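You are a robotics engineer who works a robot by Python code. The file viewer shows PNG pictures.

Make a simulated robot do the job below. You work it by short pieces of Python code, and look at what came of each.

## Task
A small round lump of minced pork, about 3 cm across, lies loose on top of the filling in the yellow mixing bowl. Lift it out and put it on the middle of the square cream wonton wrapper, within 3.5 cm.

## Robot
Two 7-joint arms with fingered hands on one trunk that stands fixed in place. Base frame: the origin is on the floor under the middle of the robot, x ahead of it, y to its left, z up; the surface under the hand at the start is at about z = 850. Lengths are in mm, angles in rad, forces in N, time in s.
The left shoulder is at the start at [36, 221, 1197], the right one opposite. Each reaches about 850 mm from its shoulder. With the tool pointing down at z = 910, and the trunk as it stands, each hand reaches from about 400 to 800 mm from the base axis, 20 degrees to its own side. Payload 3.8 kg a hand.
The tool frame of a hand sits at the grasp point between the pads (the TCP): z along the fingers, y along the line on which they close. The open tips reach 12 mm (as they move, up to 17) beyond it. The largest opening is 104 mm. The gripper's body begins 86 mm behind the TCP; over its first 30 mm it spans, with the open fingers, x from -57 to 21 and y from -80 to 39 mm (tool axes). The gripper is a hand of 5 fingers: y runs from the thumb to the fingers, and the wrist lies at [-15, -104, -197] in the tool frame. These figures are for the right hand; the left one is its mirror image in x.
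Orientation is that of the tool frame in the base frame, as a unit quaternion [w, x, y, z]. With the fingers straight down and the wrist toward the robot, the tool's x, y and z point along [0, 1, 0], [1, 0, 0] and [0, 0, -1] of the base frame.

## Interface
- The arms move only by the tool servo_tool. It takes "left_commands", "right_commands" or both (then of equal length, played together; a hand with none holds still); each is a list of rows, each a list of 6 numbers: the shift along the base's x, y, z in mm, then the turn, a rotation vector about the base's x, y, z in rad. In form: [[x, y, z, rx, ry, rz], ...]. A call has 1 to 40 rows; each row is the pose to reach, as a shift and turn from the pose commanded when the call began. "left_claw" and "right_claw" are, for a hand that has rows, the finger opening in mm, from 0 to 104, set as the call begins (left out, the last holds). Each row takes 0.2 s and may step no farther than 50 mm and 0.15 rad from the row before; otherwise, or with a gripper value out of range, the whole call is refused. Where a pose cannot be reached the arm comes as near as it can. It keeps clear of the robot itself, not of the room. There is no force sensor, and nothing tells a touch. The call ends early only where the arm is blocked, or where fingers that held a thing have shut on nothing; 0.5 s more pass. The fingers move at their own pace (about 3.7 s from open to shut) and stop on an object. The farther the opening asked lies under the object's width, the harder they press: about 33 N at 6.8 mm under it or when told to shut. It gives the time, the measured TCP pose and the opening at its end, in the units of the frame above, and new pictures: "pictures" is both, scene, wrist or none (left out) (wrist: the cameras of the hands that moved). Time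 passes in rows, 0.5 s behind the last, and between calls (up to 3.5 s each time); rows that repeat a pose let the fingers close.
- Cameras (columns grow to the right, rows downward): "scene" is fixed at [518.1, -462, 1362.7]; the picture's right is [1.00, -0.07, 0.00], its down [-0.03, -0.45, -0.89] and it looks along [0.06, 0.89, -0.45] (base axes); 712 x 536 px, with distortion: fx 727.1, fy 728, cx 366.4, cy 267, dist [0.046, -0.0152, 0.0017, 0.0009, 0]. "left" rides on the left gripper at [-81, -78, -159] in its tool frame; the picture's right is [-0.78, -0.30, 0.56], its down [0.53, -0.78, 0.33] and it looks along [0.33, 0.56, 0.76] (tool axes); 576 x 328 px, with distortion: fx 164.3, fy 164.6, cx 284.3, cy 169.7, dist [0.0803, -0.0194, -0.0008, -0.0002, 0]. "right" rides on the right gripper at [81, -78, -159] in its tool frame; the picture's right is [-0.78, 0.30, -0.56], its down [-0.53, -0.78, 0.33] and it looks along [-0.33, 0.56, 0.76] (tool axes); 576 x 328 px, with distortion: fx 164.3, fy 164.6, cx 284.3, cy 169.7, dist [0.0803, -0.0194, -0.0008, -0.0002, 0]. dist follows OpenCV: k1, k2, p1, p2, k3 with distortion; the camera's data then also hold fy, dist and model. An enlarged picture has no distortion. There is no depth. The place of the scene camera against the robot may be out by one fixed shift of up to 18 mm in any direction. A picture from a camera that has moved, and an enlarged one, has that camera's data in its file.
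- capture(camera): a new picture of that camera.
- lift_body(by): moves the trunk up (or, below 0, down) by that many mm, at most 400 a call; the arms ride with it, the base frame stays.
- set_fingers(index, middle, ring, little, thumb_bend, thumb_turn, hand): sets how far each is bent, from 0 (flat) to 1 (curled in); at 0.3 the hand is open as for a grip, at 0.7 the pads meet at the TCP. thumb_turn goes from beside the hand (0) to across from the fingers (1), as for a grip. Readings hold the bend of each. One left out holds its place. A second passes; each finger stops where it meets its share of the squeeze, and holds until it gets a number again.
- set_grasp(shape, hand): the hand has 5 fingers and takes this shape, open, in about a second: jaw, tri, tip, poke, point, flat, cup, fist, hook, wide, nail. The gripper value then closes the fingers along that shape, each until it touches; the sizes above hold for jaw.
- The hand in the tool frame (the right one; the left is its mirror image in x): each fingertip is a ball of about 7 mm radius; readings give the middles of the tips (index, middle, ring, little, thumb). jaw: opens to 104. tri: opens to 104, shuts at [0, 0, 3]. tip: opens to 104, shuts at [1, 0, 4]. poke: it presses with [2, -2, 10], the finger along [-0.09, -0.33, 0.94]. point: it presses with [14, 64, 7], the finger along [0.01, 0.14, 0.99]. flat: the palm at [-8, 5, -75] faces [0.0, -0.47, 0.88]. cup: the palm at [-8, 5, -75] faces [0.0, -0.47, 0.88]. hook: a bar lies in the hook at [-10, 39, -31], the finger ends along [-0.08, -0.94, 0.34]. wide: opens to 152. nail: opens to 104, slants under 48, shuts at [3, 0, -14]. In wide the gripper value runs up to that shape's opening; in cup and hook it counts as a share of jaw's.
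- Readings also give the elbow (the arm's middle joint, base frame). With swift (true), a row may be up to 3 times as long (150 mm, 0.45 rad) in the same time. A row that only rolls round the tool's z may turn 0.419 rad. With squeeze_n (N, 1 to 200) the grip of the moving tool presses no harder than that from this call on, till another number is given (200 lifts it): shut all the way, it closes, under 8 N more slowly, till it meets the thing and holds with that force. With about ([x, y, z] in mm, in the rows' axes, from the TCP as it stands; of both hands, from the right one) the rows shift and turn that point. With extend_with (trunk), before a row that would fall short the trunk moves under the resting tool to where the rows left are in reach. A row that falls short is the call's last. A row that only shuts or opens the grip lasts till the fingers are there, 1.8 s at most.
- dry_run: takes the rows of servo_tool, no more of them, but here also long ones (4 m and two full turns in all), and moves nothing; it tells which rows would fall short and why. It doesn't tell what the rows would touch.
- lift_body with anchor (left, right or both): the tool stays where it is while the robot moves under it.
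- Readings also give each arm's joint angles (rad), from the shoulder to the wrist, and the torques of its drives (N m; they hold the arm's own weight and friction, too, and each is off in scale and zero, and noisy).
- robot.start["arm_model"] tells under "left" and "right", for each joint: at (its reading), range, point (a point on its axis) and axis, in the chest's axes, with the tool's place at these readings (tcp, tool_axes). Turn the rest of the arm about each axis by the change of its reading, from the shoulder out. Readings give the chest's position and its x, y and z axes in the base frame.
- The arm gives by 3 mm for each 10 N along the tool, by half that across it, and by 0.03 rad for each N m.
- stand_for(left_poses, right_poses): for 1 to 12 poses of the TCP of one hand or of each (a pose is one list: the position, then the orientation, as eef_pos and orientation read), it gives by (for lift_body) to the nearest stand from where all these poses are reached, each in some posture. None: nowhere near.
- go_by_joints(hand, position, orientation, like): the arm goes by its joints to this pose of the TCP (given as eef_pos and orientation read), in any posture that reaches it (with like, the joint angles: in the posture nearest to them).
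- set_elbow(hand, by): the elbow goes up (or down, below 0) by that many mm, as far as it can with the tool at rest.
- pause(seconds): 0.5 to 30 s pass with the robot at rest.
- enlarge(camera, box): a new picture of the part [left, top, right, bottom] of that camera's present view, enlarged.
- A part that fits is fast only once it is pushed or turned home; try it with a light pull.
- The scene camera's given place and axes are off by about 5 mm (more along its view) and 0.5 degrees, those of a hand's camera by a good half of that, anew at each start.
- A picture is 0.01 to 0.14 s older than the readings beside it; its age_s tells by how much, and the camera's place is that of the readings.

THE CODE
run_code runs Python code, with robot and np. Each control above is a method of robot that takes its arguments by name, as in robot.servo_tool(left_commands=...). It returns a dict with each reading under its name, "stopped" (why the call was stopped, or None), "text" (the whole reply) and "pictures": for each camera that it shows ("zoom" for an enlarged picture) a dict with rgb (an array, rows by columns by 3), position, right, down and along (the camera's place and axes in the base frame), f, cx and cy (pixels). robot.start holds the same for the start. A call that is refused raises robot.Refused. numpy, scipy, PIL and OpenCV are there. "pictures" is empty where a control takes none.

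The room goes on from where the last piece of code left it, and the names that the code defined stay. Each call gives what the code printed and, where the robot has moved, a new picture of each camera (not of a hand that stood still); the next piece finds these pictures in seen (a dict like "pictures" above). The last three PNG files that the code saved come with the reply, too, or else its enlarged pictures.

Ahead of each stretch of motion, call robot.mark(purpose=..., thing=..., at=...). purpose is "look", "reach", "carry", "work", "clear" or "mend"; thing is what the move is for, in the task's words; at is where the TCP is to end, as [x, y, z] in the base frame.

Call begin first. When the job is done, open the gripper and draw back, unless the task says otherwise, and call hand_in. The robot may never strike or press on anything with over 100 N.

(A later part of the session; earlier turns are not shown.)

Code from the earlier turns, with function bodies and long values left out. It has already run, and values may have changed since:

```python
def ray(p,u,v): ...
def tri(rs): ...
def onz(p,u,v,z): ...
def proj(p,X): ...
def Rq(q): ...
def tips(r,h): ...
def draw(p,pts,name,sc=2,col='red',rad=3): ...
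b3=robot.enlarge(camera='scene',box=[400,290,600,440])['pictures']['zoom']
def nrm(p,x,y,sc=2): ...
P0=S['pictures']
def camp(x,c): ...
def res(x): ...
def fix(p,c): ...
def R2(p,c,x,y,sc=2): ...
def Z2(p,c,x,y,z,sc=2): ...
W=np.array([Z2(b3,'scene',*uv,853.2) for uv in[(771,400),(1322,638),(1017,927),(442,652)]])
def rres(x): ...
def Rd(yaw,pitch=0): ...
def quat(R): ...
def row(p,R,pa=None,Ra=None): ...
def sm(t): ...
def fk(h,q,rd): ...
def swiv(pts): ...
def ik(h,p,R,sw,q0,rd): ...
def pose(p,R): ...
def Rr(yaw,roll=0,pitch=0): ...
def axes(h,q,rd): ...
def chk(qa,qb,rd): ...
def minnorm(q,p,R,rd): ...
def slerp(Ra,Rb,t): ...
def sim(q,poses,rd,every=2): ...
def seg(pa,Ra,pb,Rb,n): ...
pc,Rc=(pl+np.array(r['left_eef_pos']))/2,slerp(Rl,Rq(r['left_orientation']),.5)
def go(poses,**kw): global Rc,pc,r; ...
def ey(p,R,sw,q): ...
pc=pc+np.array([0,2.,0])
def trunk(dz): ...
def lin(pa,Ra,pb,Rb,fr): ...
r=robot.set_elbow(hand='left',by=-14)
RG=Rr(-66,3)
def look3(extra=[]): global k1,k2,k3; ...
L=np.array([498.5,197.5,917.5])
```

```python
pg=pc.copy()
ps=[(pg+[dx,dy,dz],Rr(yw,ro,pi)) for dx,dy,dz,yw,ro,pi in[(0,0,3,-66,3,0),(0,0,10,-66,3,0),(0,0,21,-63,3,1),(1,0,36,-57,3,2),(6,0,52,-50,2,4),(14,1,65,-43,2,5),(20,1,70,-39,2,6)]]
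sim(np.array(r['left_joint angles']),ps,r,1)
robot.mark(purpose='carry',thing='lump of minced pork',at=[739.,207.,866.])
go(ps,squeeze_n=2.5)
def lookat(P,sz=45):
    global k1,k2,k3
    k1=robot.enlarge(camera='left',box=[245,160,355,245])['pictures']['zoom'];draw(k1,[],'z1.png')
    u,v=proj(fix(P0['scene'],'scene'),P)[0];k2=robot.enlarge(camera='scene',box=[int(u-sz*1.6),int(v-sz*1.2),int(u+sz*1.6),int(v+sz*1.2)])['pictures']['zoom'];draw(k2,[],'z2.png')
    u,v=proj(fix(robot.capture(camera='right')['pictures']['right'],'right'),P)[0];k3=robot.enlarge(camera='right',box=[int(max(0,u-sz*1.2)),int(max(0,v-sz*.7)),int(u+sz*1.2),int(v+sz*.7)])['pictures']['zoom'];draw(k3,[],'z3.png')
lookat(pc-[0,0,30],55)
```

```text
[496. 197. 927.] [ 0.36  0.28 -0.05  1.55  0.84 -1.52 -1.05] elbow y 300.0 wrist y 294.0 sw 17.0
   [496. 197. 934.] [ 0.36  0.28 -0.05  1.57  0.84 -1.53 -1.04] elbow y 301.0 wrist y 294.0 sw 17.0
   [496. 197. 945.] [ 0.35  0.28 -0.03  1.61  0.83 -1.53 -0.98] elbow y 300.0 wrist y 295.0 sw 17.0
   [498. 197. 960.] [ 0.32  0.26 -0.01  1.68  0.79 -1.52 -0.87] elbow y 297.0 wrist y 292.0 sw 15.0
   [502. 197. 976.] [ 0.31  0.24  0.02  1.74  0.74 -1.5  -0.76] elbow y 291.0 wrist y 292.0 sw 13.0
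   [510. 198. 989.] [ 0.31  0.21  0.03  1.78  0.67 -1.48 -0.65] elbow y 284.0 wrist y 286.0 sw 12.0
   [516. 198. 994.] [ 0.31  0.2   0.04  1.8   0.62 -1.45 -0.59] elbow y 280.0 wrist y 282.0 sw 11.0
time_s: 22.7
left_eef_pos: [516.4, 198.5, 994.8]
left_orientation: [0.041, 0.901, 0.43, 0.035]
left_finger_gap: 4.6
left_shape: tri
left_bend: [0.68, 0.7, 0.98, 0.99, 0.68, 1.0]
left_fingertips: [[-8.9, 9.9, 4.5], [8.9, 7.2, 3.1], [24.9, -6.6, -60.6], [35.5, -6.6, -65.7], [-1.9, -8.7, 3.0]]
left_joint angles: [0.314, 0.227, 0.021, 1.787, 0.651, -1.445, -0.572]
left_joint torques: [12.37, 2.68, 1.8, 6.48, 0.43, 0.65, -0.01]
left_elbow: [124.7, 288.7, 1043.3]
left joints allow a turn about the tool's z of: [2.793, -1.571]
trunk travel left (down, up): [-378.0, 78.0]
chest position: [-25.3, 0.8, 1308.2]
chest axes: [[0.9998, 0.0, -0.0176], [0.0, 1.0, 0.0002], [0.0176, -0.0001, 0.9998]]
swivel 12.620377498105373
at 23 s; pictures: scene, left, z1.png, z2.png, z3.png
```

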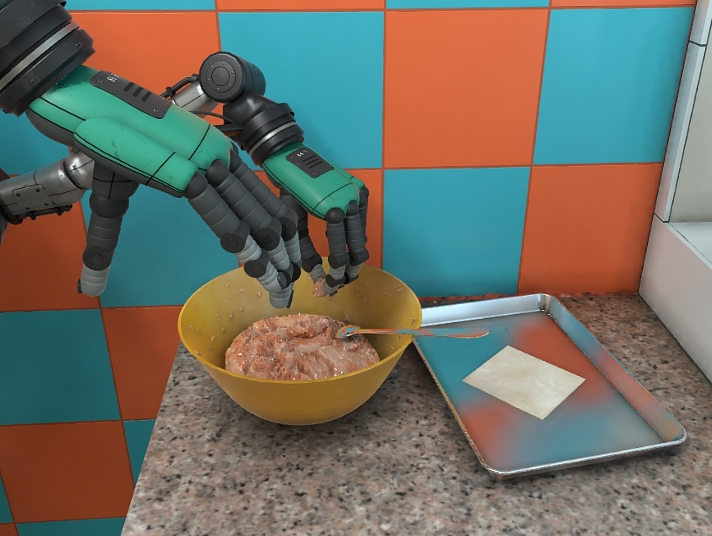

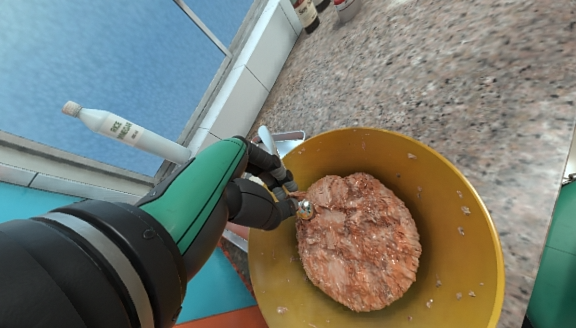

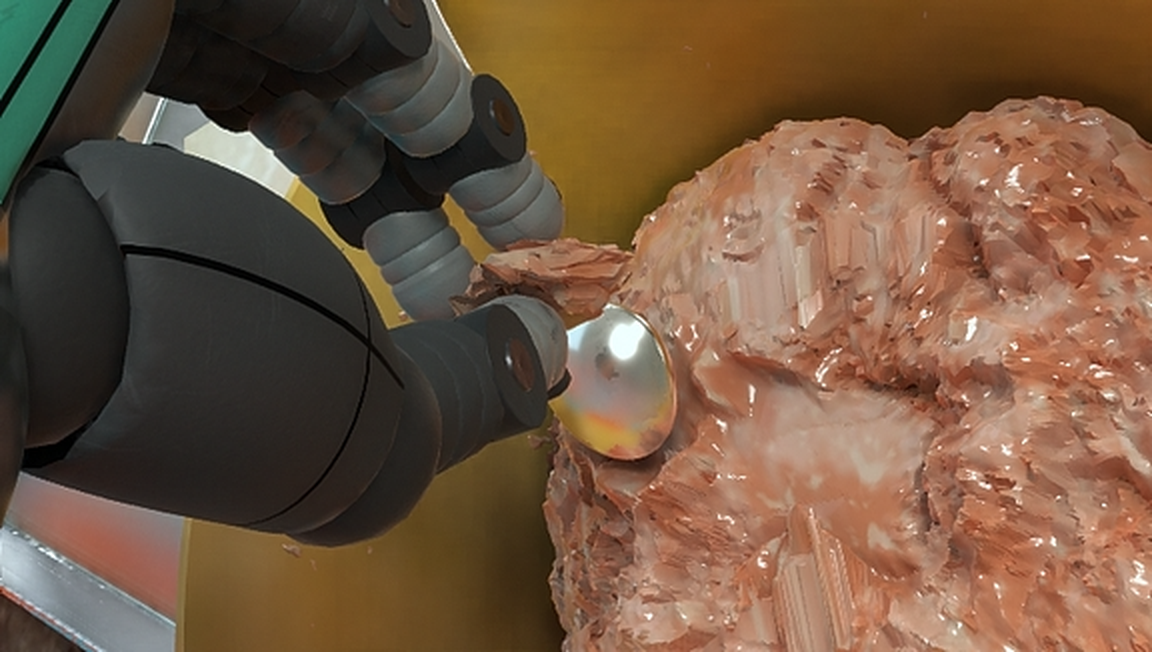

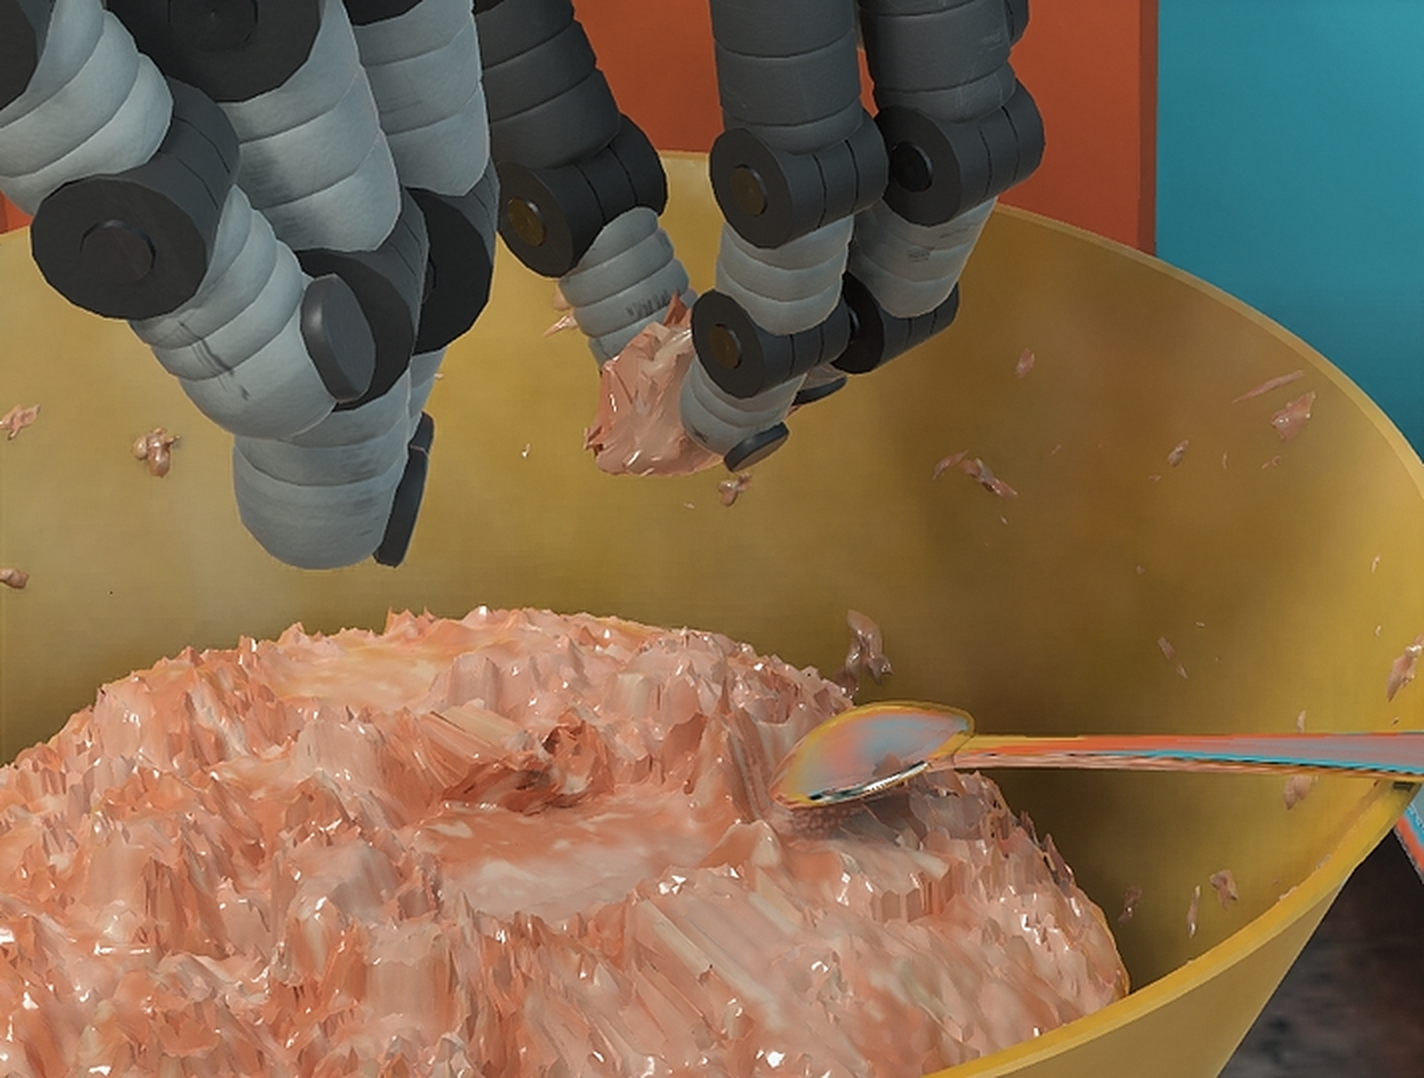

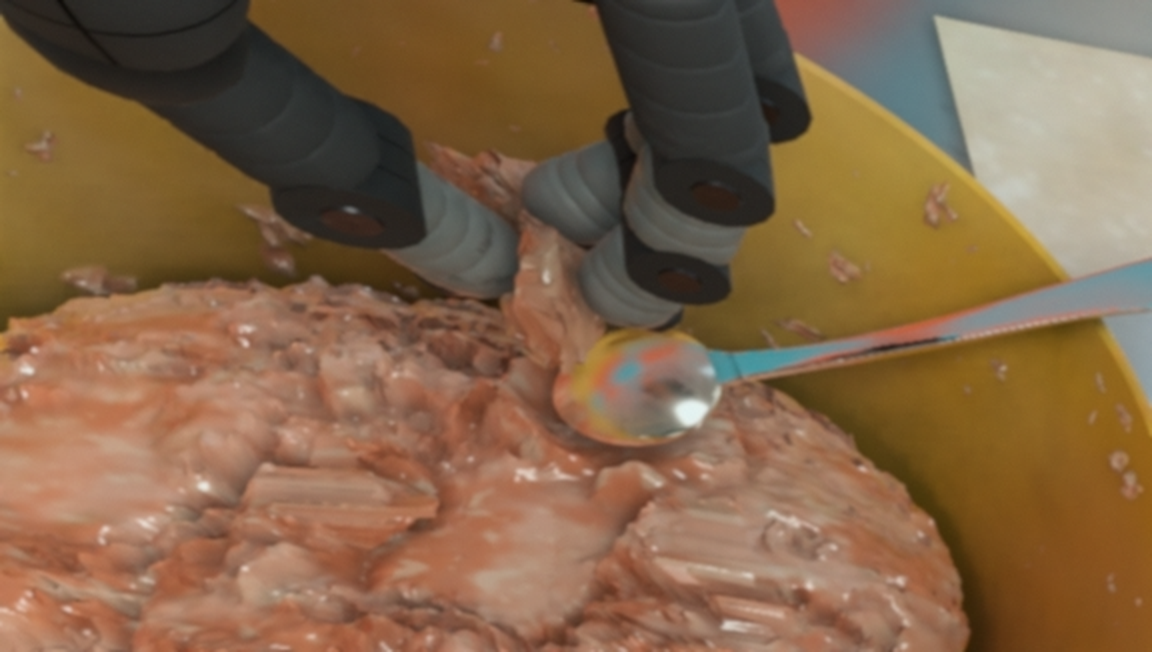

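```python
ps=seg(pc,Rc,[739,207,992],Rr(-10,0,8),11)
sim(np.array(r['left_joint angles']),ps,r,2)
robot.mark(purpose='carry',thing='lump of minced pork',at=[739.,207.,867.])
if go(ps,squeeze_n=1.5) and r['left_finger_gap']>1.5:
    r=robot.lift_body(by=-105);print(r['text']);pc=pc-[0,0,105]
lookat(np.array(r['left_eef_pos'])-[0,0,15],50)
```

```text
[536. 198. 994.] [ 0.36  0.21  0.    1.73  0.61 -1.41 -0.55] elbow y 283.0 wrist y 280.0 sw 12.0
   [583. 200. 993.] [ 0.48  0.17 -0.02  1.55  0.52 -1.32 -0.49] elbow y 272.0 wrist y 273.0 sw 10.0
   [643. 203. 993.] [ 0.65  0.13 -0.03  1.28  0.41 -1.19 -0.41] elbow y 258.0 wrist y 263.0 sw 7.0
   [698. 205. 992.] [ 0.85  0.08 -0.04  0.95  0.31 -1.03 -0.32] elbow y 245.0 wrist y 253.0 sw 5.0
   [734. 207. 992.] [ 1.04  0.06 -0.05  0.61  0.26 -0.87 -0.27] elbow y 237.0 wrist y 246.0 sw 4.0
time_s: 25.1
left_eef_pos: [738.4, 207.7, 992.7]
left_orientation: [0.055, 0.764, 0.641, 0.042]
left_finger_gap: 2.9
left_shape: tri
left_bend: [0.68, 0.7, 0.97, 0.98, 0.69, 1.0]
left_fingertips: [[-8.9, 9.9, 4.5], [7.8, 7.4, 4.3], [24.9, -7.0, -57.9], [36.7, -7.2, -65.0], [-0.8, -9.4, 3.5]]
left_joint angles: [1.082, 0.129, -0.29, 0.562, 0.449, -0.824, -0.183]
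left_joint torques: [19.39, 0.89, 1.55, 7.46, -0.02, 0.77, 0.0]
left_elbow: [281.6, 247.4, 1194.1]
left joints allow a turn about the tool's z of: [0.175, -0.698]
trunk travel left (down, up): [-378.0, 78.0]
chest position: [-25.2, 0.8, 1308.4]
chest axes: [[0.9998, 0.0001, -0.0177], [0.0, 1.0, 0.0001], [0.0177, -0.0001, 0.9998]]
swivel 18.451494947805074
time_s: 26.9
left_eef_pos: [739.7, 207.6, 888.5]
left_orientation: [0.054, 0.764, 0.641, 0.043]
left_finger_gap: 2.4
left_shape: tri
left_bend: [0.68, 0.7, 0.97, 0.98, 0.69, 1.0]
left_fingertips: [[-8.9, 9.9, 4.5], [7.8, 7.4, 4.3], [24.9, -7.0, -57.9], [36.7, -7.2, -65.0], [-0.8, -9.4, 3.5]]
left_joint angles: [1.019, 0.134, -0.195, 0.81, 0.354, -0.948, -0.155]
left_joint torques: [19.61, 0.59, 1.56, 7.36, 0.12, 0.79, -0.07]
left_elbow: [284.1, 254.4, 1048.1]
right_eef_pos: [427.0, -53.1, 1029.6]
right_orientation: [0.0, 0.708, 0.706, 0.0]
right_finger_gap: 103.8
right_shape: jaw
right_bend: [0.3, 0.3, 0.3, 0.3, 0.3, 0.97]
right_fingertips: [[6.0, 57.5, 2.2], [-10.9, 58.9, 3.5], [-28.3, 58.8, 0.0], [-42.9, 57.2, -19.0], [-0.3, -58.8, 1.0]]
right_joint angles: [0.923, 0.424, -0.798, 2.232, 0.48, -2.011, 1.014]
right_joint torques: [10.65, 0.6, 6.5, 2.62, -0.45, 0.76, -0.04]
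right_elbow: [253.9, -323.8, 1029.3]
trunk travel left (down, up): [-273.0, 183.0]
chest position: [-4.0, 0.1, 1202.3]
chest axes: [[0.9961, 0.0, -0.0885], [0.0, 1.0, -0.0001], [0.0885, 0.0001, 0.9961]]
at 27 s; pictures: scene, right, left, z1.png, z2.png, z3.png
```

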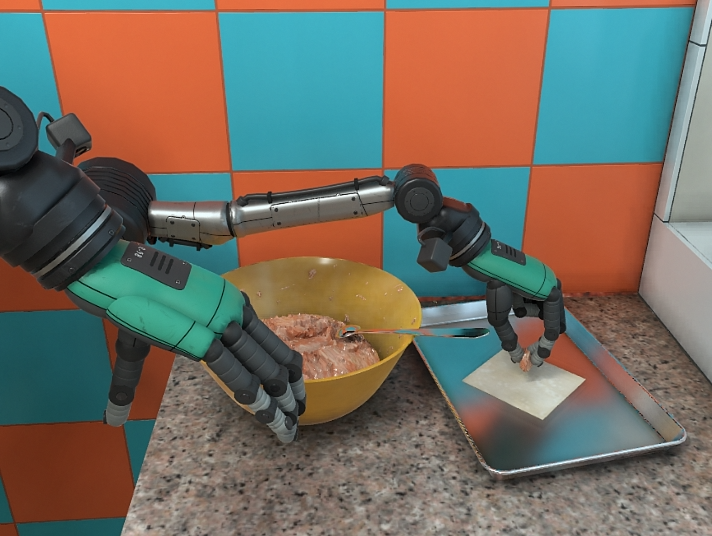

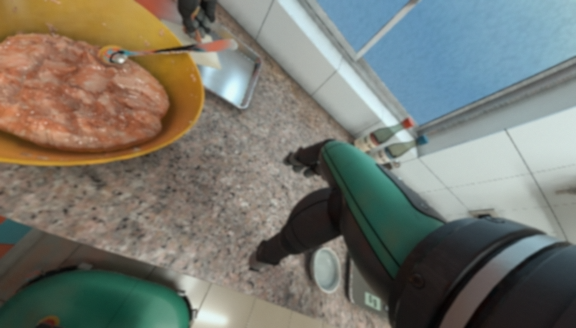

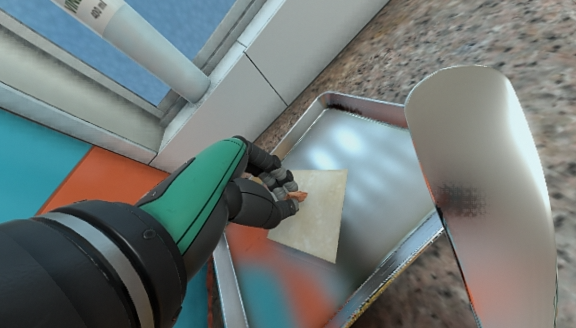

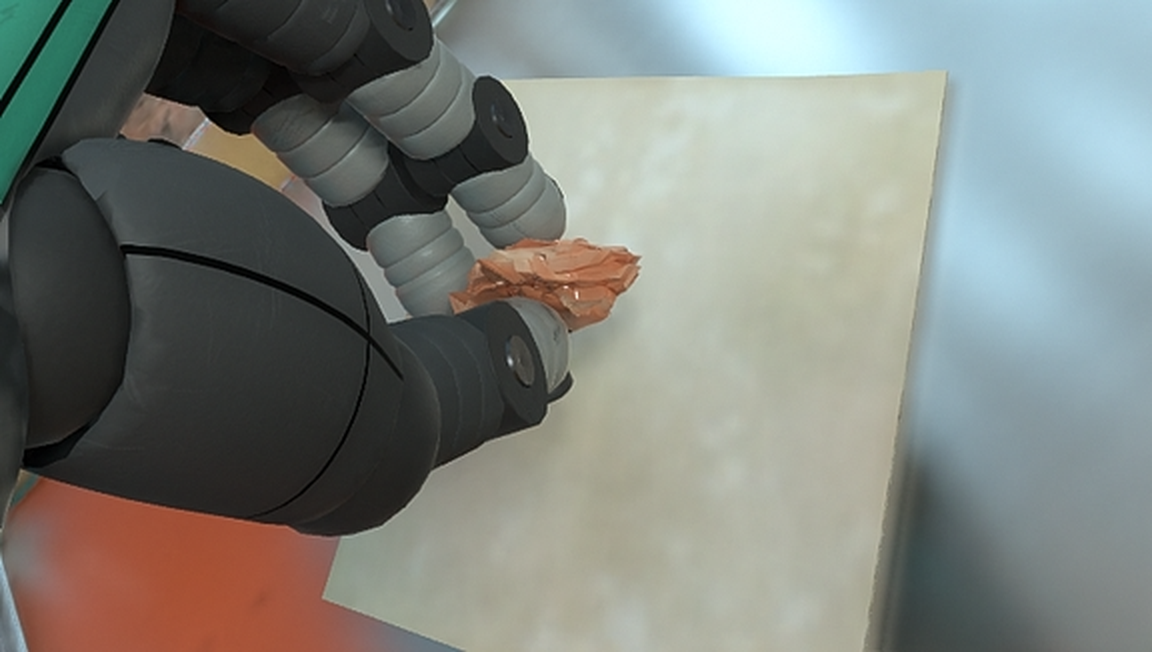

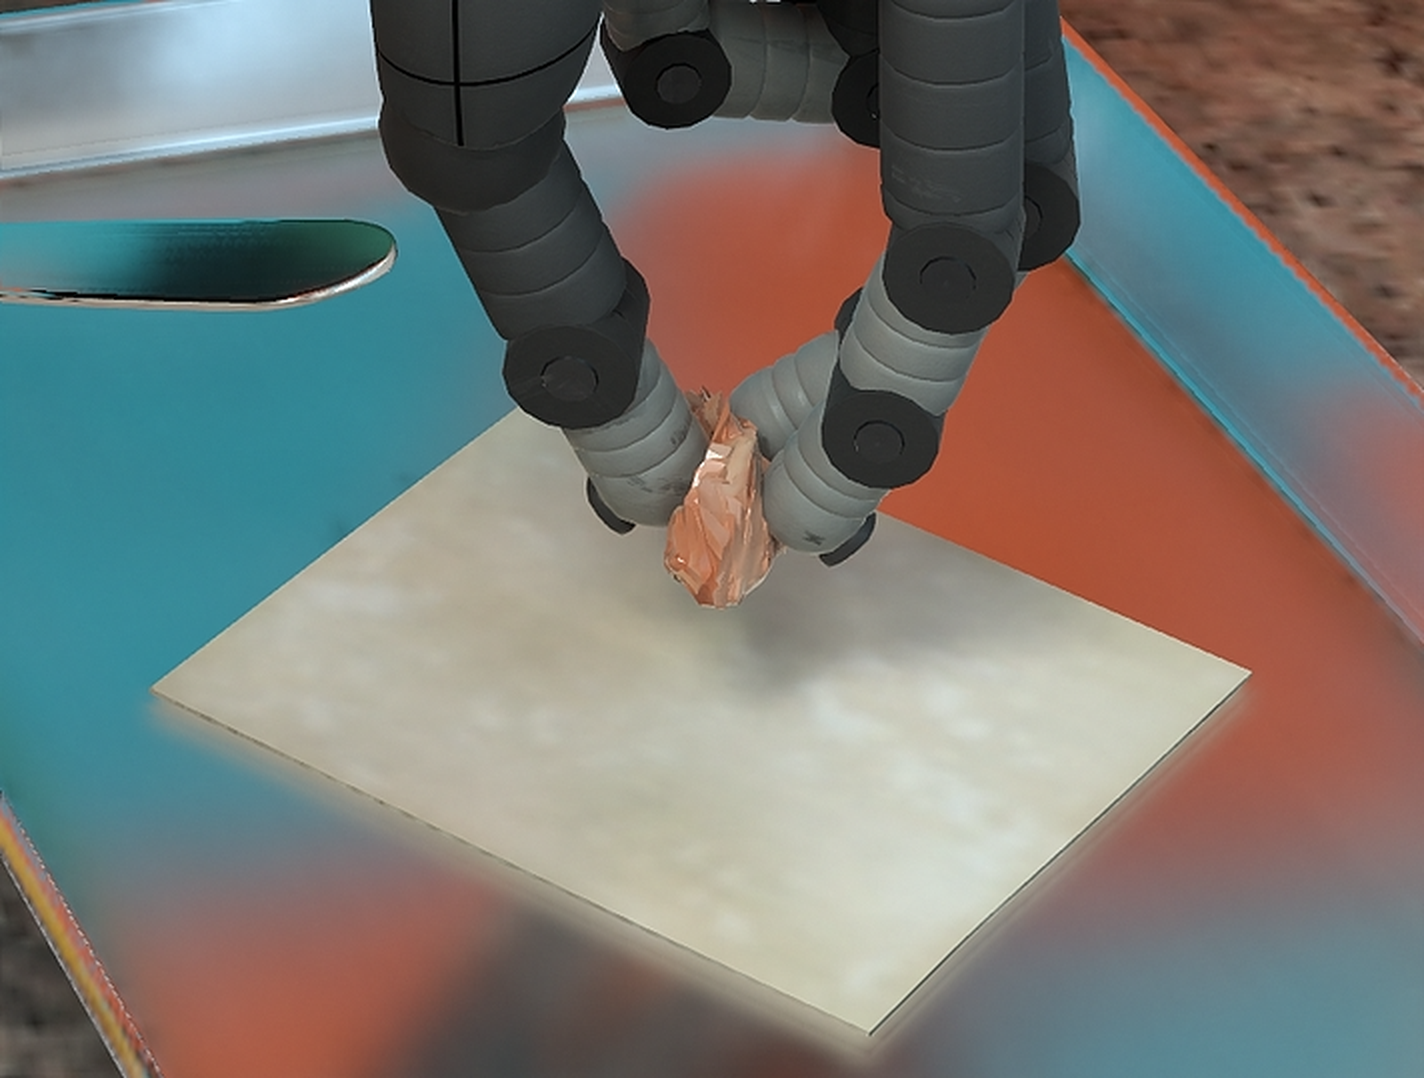

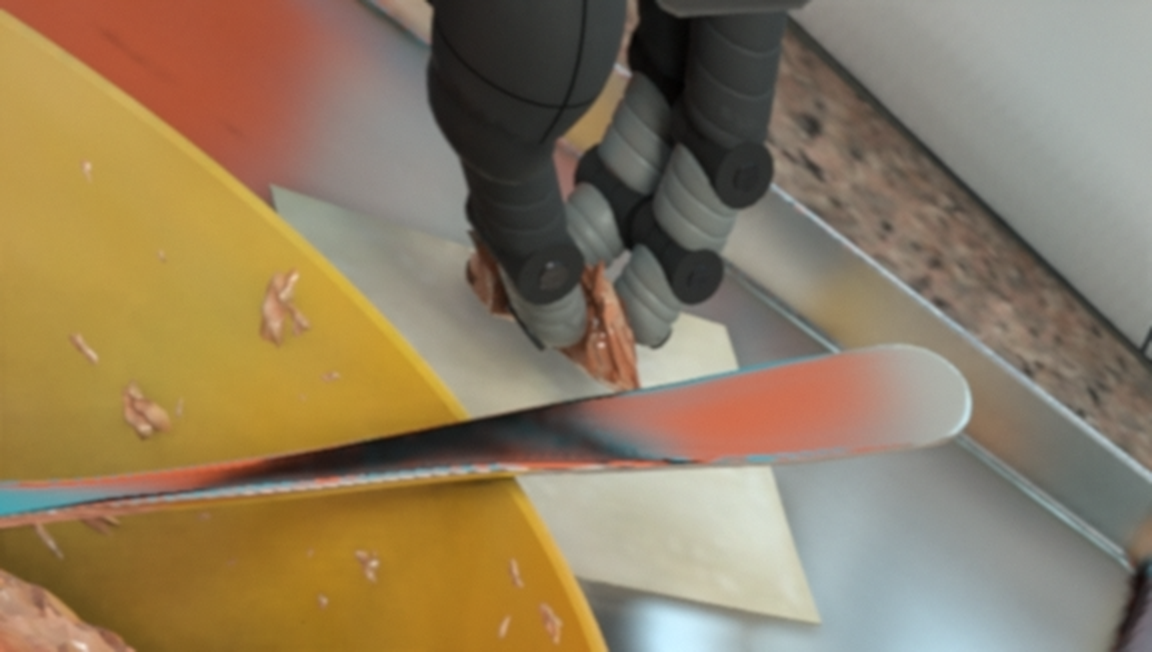

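```python
print(tri([R2(k1,'left',947,71),R2(k2,'scene',871,1034),R2(k3,'right',821,623)]),tri([R2(k1,'left',323,598),R2(b3,'scene',771,400),R2(k3,'right',271,184)]))
print('lump end',tri([R2(k1,'left',632,275),R2(k2,'scene',725,590),R2(k3,'right',632,388)]))
RP=Rr(-10,0,4)
if go(lin(pc,Rc,[739,206.5,865.5],RP,[.3,.68,.92,1])):
    robot.mark(purpose='clear',thing='lump of minced pork',at=[725.,210.,1000.])
    go([(pc,Rc)],left_claw=46)
lookat(np.array([740,207,870.]),50)
```

```text
(array([741.2, 134.7, 852.9]), [1.2, 1.0, 1.8]) (array([737.9, 276.8, 852.3]), [1.9, 1.5, 1.9])
lump end (array([734.1, 189.5, 877.6]), [0.8, 2.1, 1.6])
time_s: 28.2
left_eef_pos: [738.6, 207.1, 867.9]
left_orientation: [0.028, 0.766, 0.642, 0.022]
left_finger_gap: 1.5
left_shape: tri
left_bend: [0.68, 0.7, 0.97, 0.98, 0.69, 1.0]
left_fingertips: [[-8.0, 9.3, 3.8], [8.0, 5.8, 4.4], [24.9, -7.0, -57.9], [36.7, -7.2, -65.0], [-0.8, -9.4, 3.5]]
left_joint angles: [1.094, 0.11, -0.206, 0.635, 0.356, -0.918, -0.182]
left_joint torques: [17.02, 1.36, 1.02, 6.28, -0.11, 0.19, -0.02]
left_elbow: [294.4, 248.0, 1069.7]
left joints allow a turn about the tool's z of: [0.175, -0.873]
trunk travel left (down, up): [-273.0, 183.0]
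chest position: [-4.3, -0.2, 1202.3]
chest axes: [[0.9961, 0.0, -0.0883], [0.0, 1.0, 0.0001], [0.0883, -0.0001, 0.9961]]
swivel 13.645793919088886
time_s: 29.7
left_eef_pos: [739.8, 207.6, 865.4]
left_orientation: [0.026, 0.766, 0.642, 0.021]
left_finger_gap: 48.6
left_shape: tri
left_bend: [0.52, 0.52, 0.95, 0.96, 0.5, 1.0]
left_fingertips: [[-9.6, 30.5, 4.2], [8.6, 29.4, 5.0], [25.2, -7.0, -54.5], [35.1, -8.4, -62.6], [-0.1, -34.3, 3.0]]
left_joint angles: [1.093, 0.11, -0.206, 0.634, 0.354, -0.92, -0.182]
left_joint torques: [18.84, 1.25, 1.21, 6.85, 0.0, 0.49, -0.04]
left_elbow: [296.1, 247.5, 1066.5]
left joints allow a turn about the tool's z of: [0.175, -0.873]
trunk travel left (down, up): [-273.0, 183.0]
chest position: [-4.1, -0.0, 1202.3]
chest axes: [[0.9961, 0.0001, -0.0885], [0.0, 1.0, 0.0], [0.0885, 0.0, 0.9961]]
swivel 13.644470868835208
at 30 s; pictures: scene, left, z1.png, z2.png, z3.png
```

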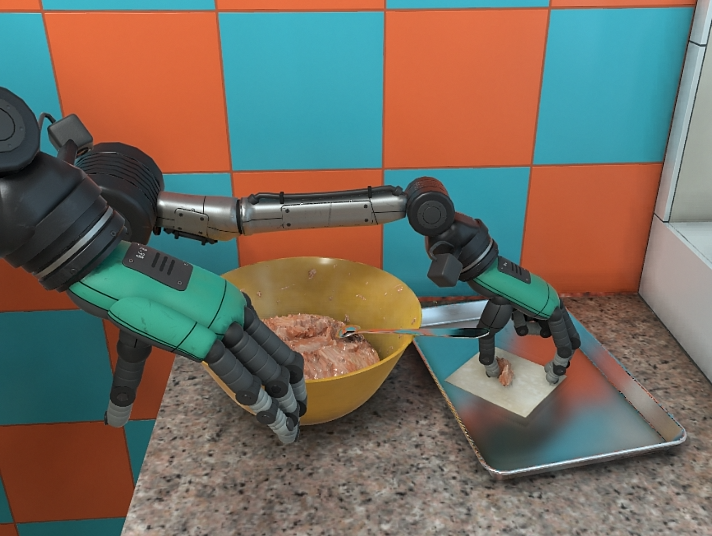

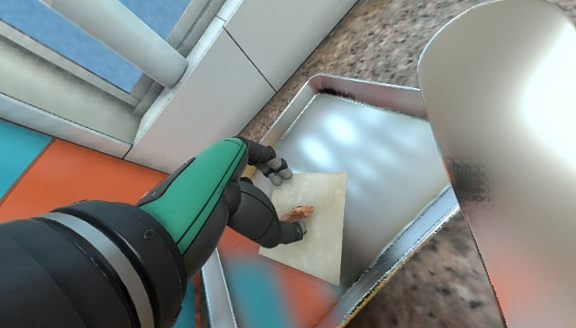

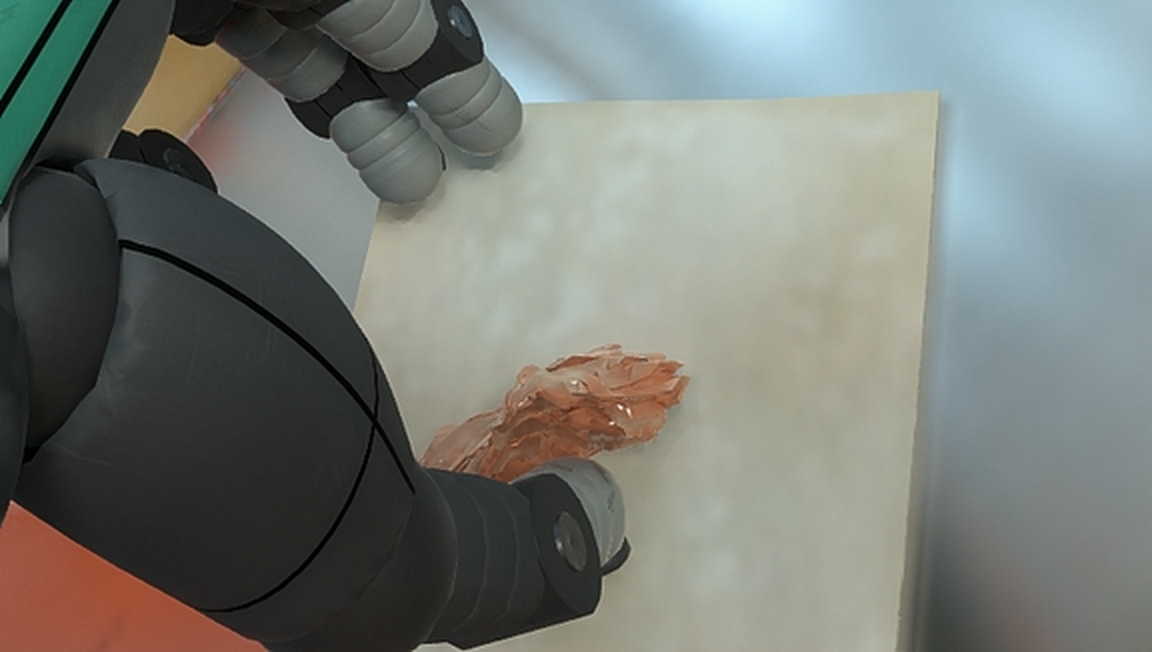

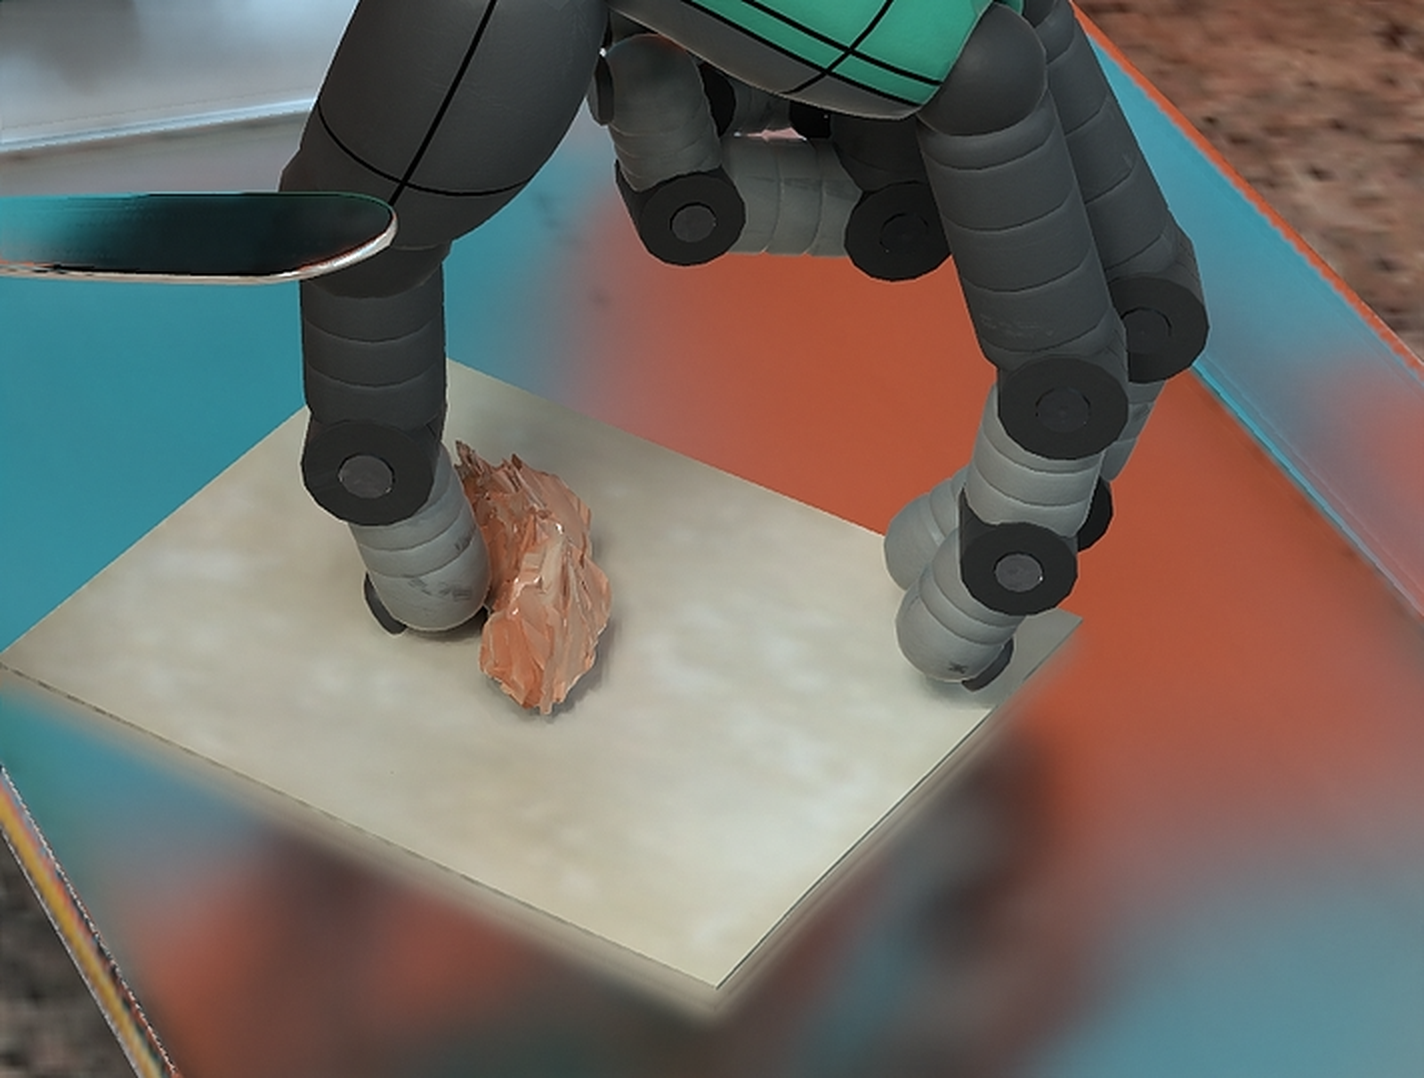

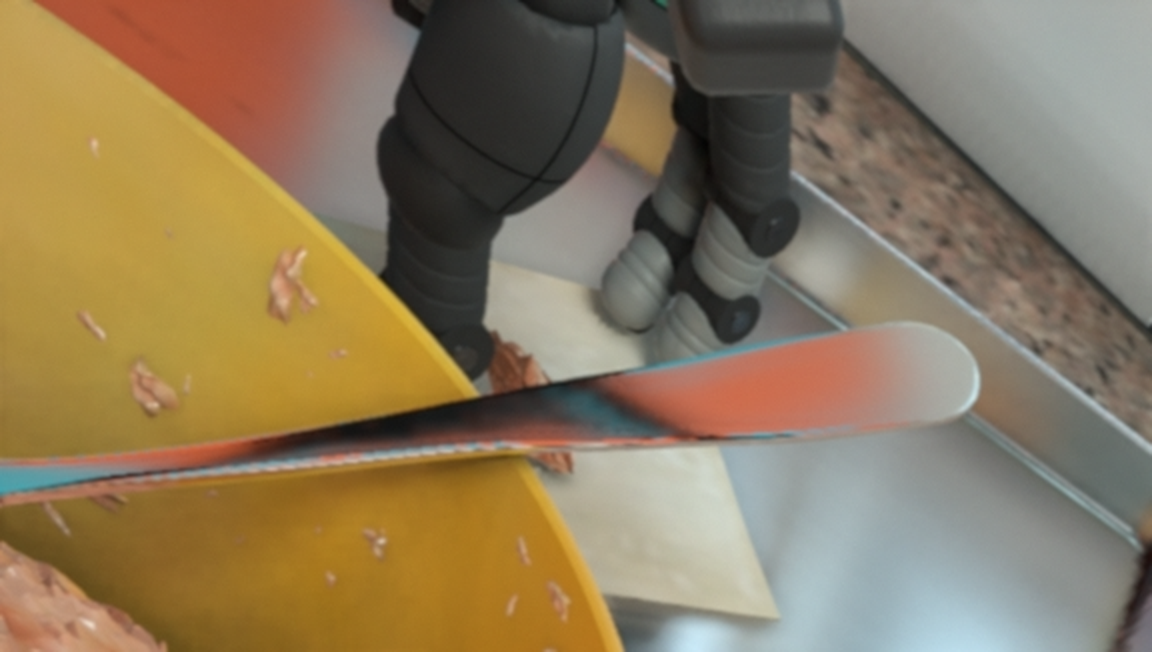

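```python
pg=pc.copy()
ps=[(pg+[dx,0,dz],Rc) for dx,dz in[(-.5,3),(-3,10),(-5,26),(-7,54),(-9,88),(-11,116),(-12,130)]]
sim(np.array(r['left_joint angles']),ps,r,7)
robot.mark(purpose='clear',thing='lump of minced pork',at=ps[-1][0].tolist())
go(ps)
m1=robot.enlarge(camera='scene',box=[420,315,600,450])['pictures']['zoom'];draw(m1,[],'z1.png')
u,v=proj(fix(robot.capture(camera='left')['pictures']['left'],'left'),[720,208,855])[0]
m2=robot.enlarge(camera='left',box=[int(u-75),int(v-55),int(u+75),int(v+55)])['pictures']['zoom'];draw(m2,[],'z2.png')
m3=robot.enlarge(camera='scene',box=[190,245,450,440])['pictures']['zoom'];draw(m3,[],'z3.png')
```

```text
[727. 206. 996.] [ 1.14  0.15 -0.2   0.95  0.34 -1.27 -0.09] elbow y 259.0 wrist y 242.0 sw 14.0
time_s: 31.6
left_eef_pos: [726.7, 207.5, 995.9]
left_orientation: [0.026, 0.765, 0.643, 0.021]
left_finger_gap: 45.7
left_shape: tri
left_bend: [0.52, 0.52, 0.95, 0.96, 0.53, 1.0]
left_fingertips: [[-8.1, 29.7, 3.8], [8.6, 29.4, 5.0], [25.2, -7.0, -54.5], [35.1, -8.4, -62.6], [-0.3, -31.0, 4.0]]
left_joint angles: [1.154, 0.187, -0.269, 0.949, 0.398, -1.258, -0.059]
left_joint torques: [19.79, 1.27, 2.36, 6.64, 0.06, 0.75, -0.08]
left_elbow: [303.1, 264.5, 1083.5]
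left joints allow a turn about the tool's z of: [0.524, -1.222]
trunk travel left (down, up): [-273.0, 183.0]
chest position: [-3.5, 0.2, 1201.9]
chest axes: [[0.996, 0.0, -0.0892], [0.0, 1.0, -0.0002], [0.0892, 0.0002, 0.996]]
swivel 18.579917800387836
at 32 s; pictures: scene, left, z1.png, z2.png, z3.png
```

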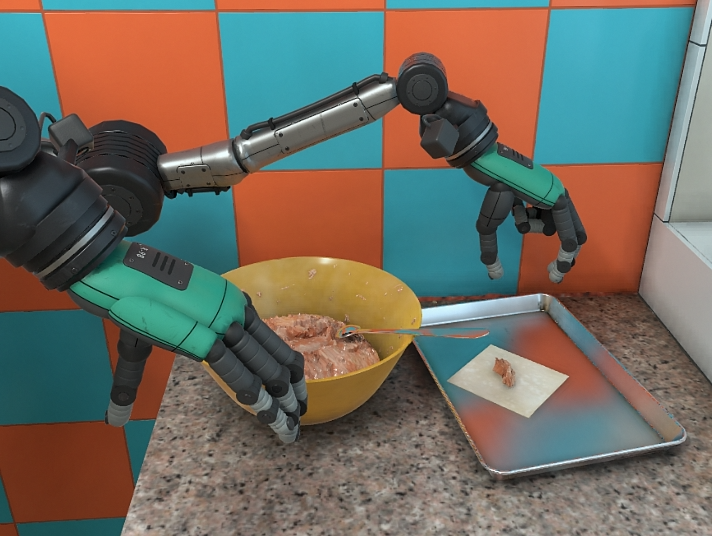

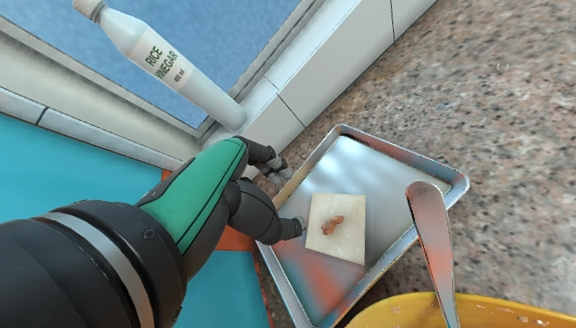

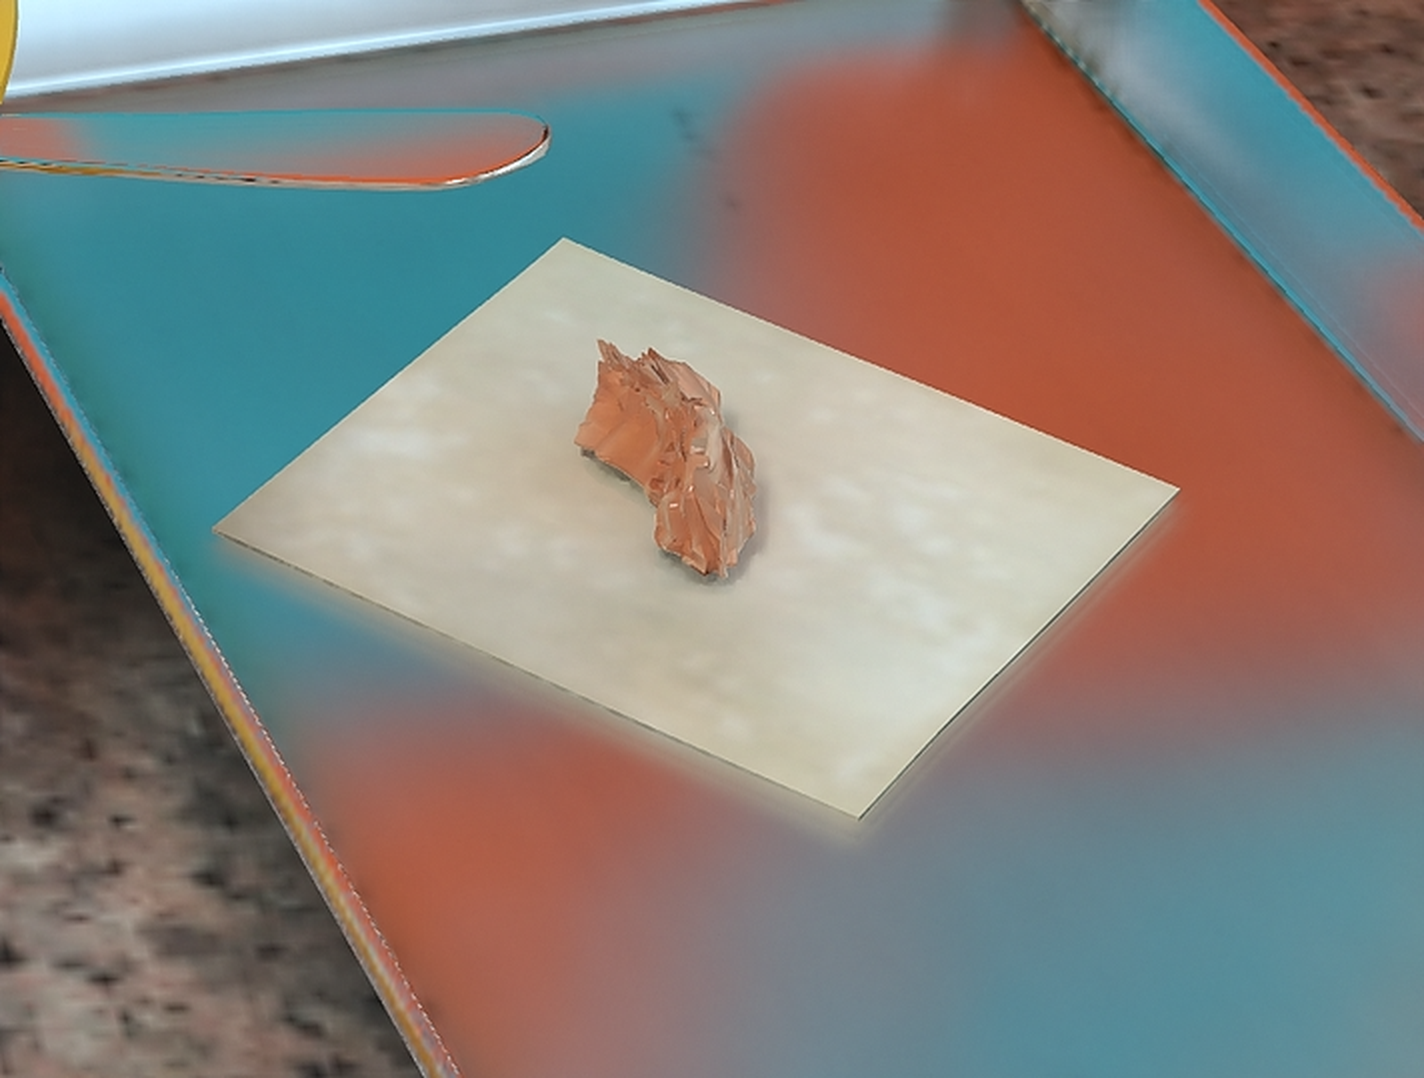

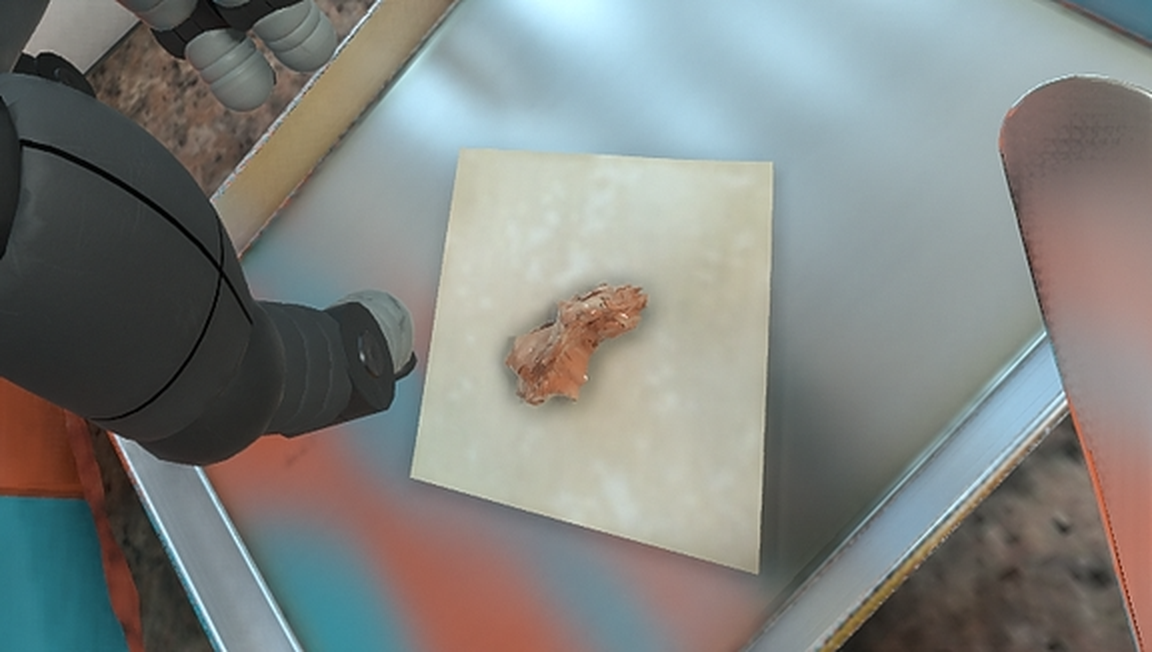

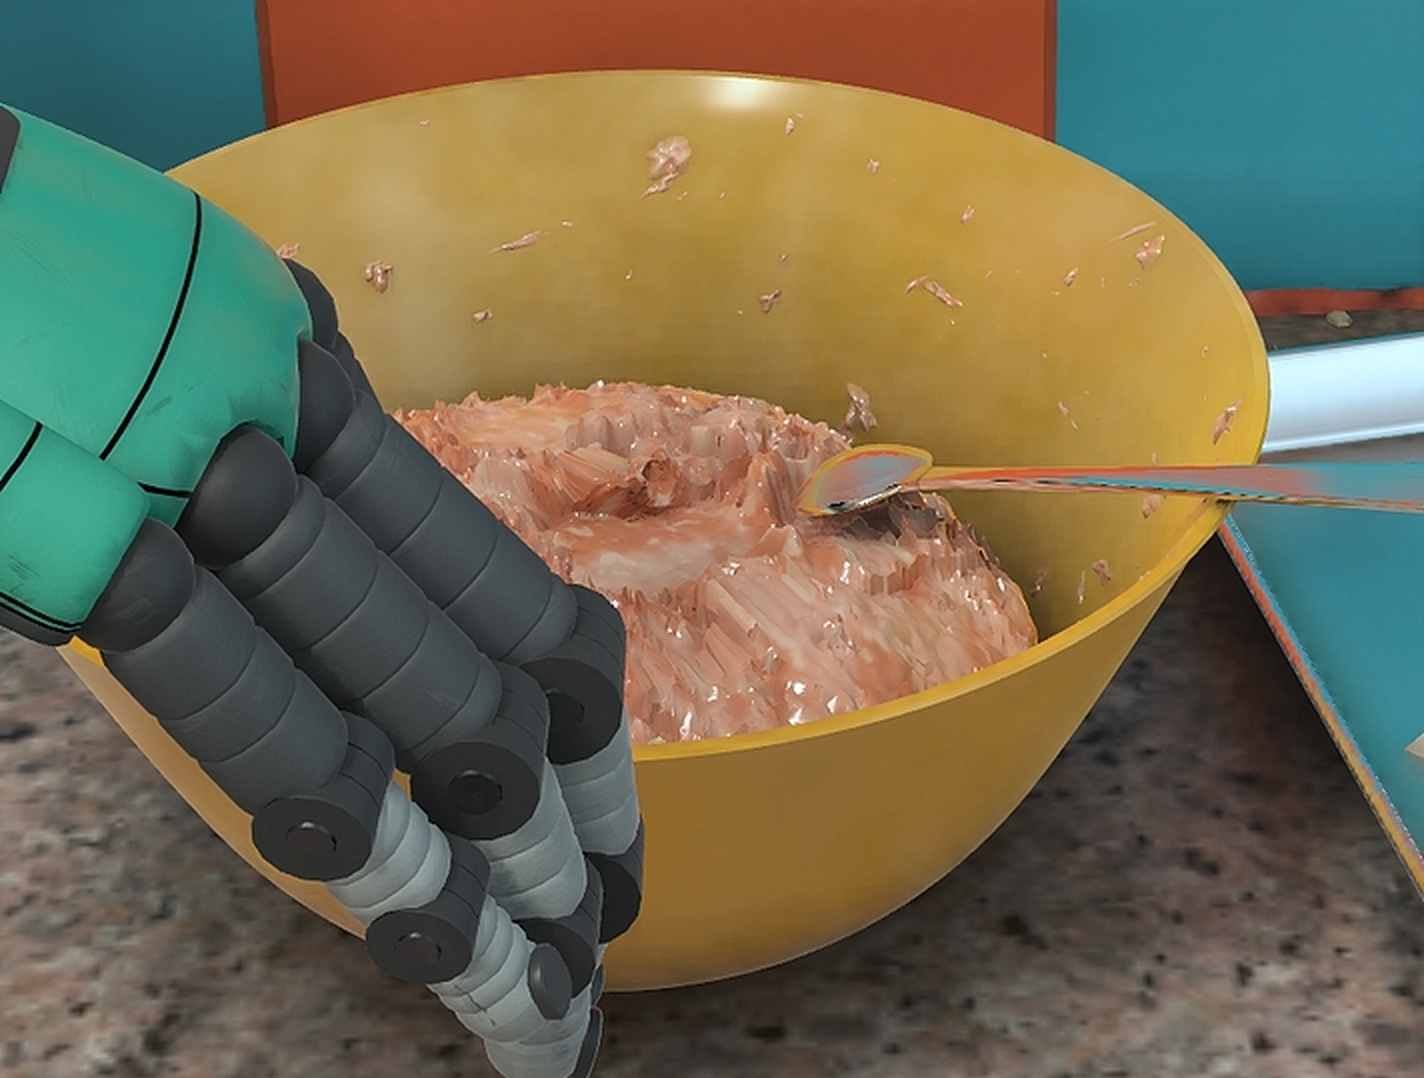

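```python
W2=np.array([Z2(m1,'scene',*uv,853.2) for uv in[(563,238),(1180,489),(860,818),(213,529)]])
X,e=tri([R2(m1,'scene',680,455),R2(m2,'left',570,342)])
print('wrapper',W2.mean(0),'slid',np.linalg.norm(W2.mean(0)-W.mean(0)),'lump',X,e,'off middle',np.linalg.norm((X-W2.mean(0))[:2]))
```

```text
wrapper [722.175 210.4   853.2  ] slid 17.807442264401857 lump [718.7 211.8 861.7] [0.0, 0.0] off middle 3.746414952991644
at 32 s; pictures: none, as the robot has not moved
```

Request:
hand_in()

```text
Handed in.
```

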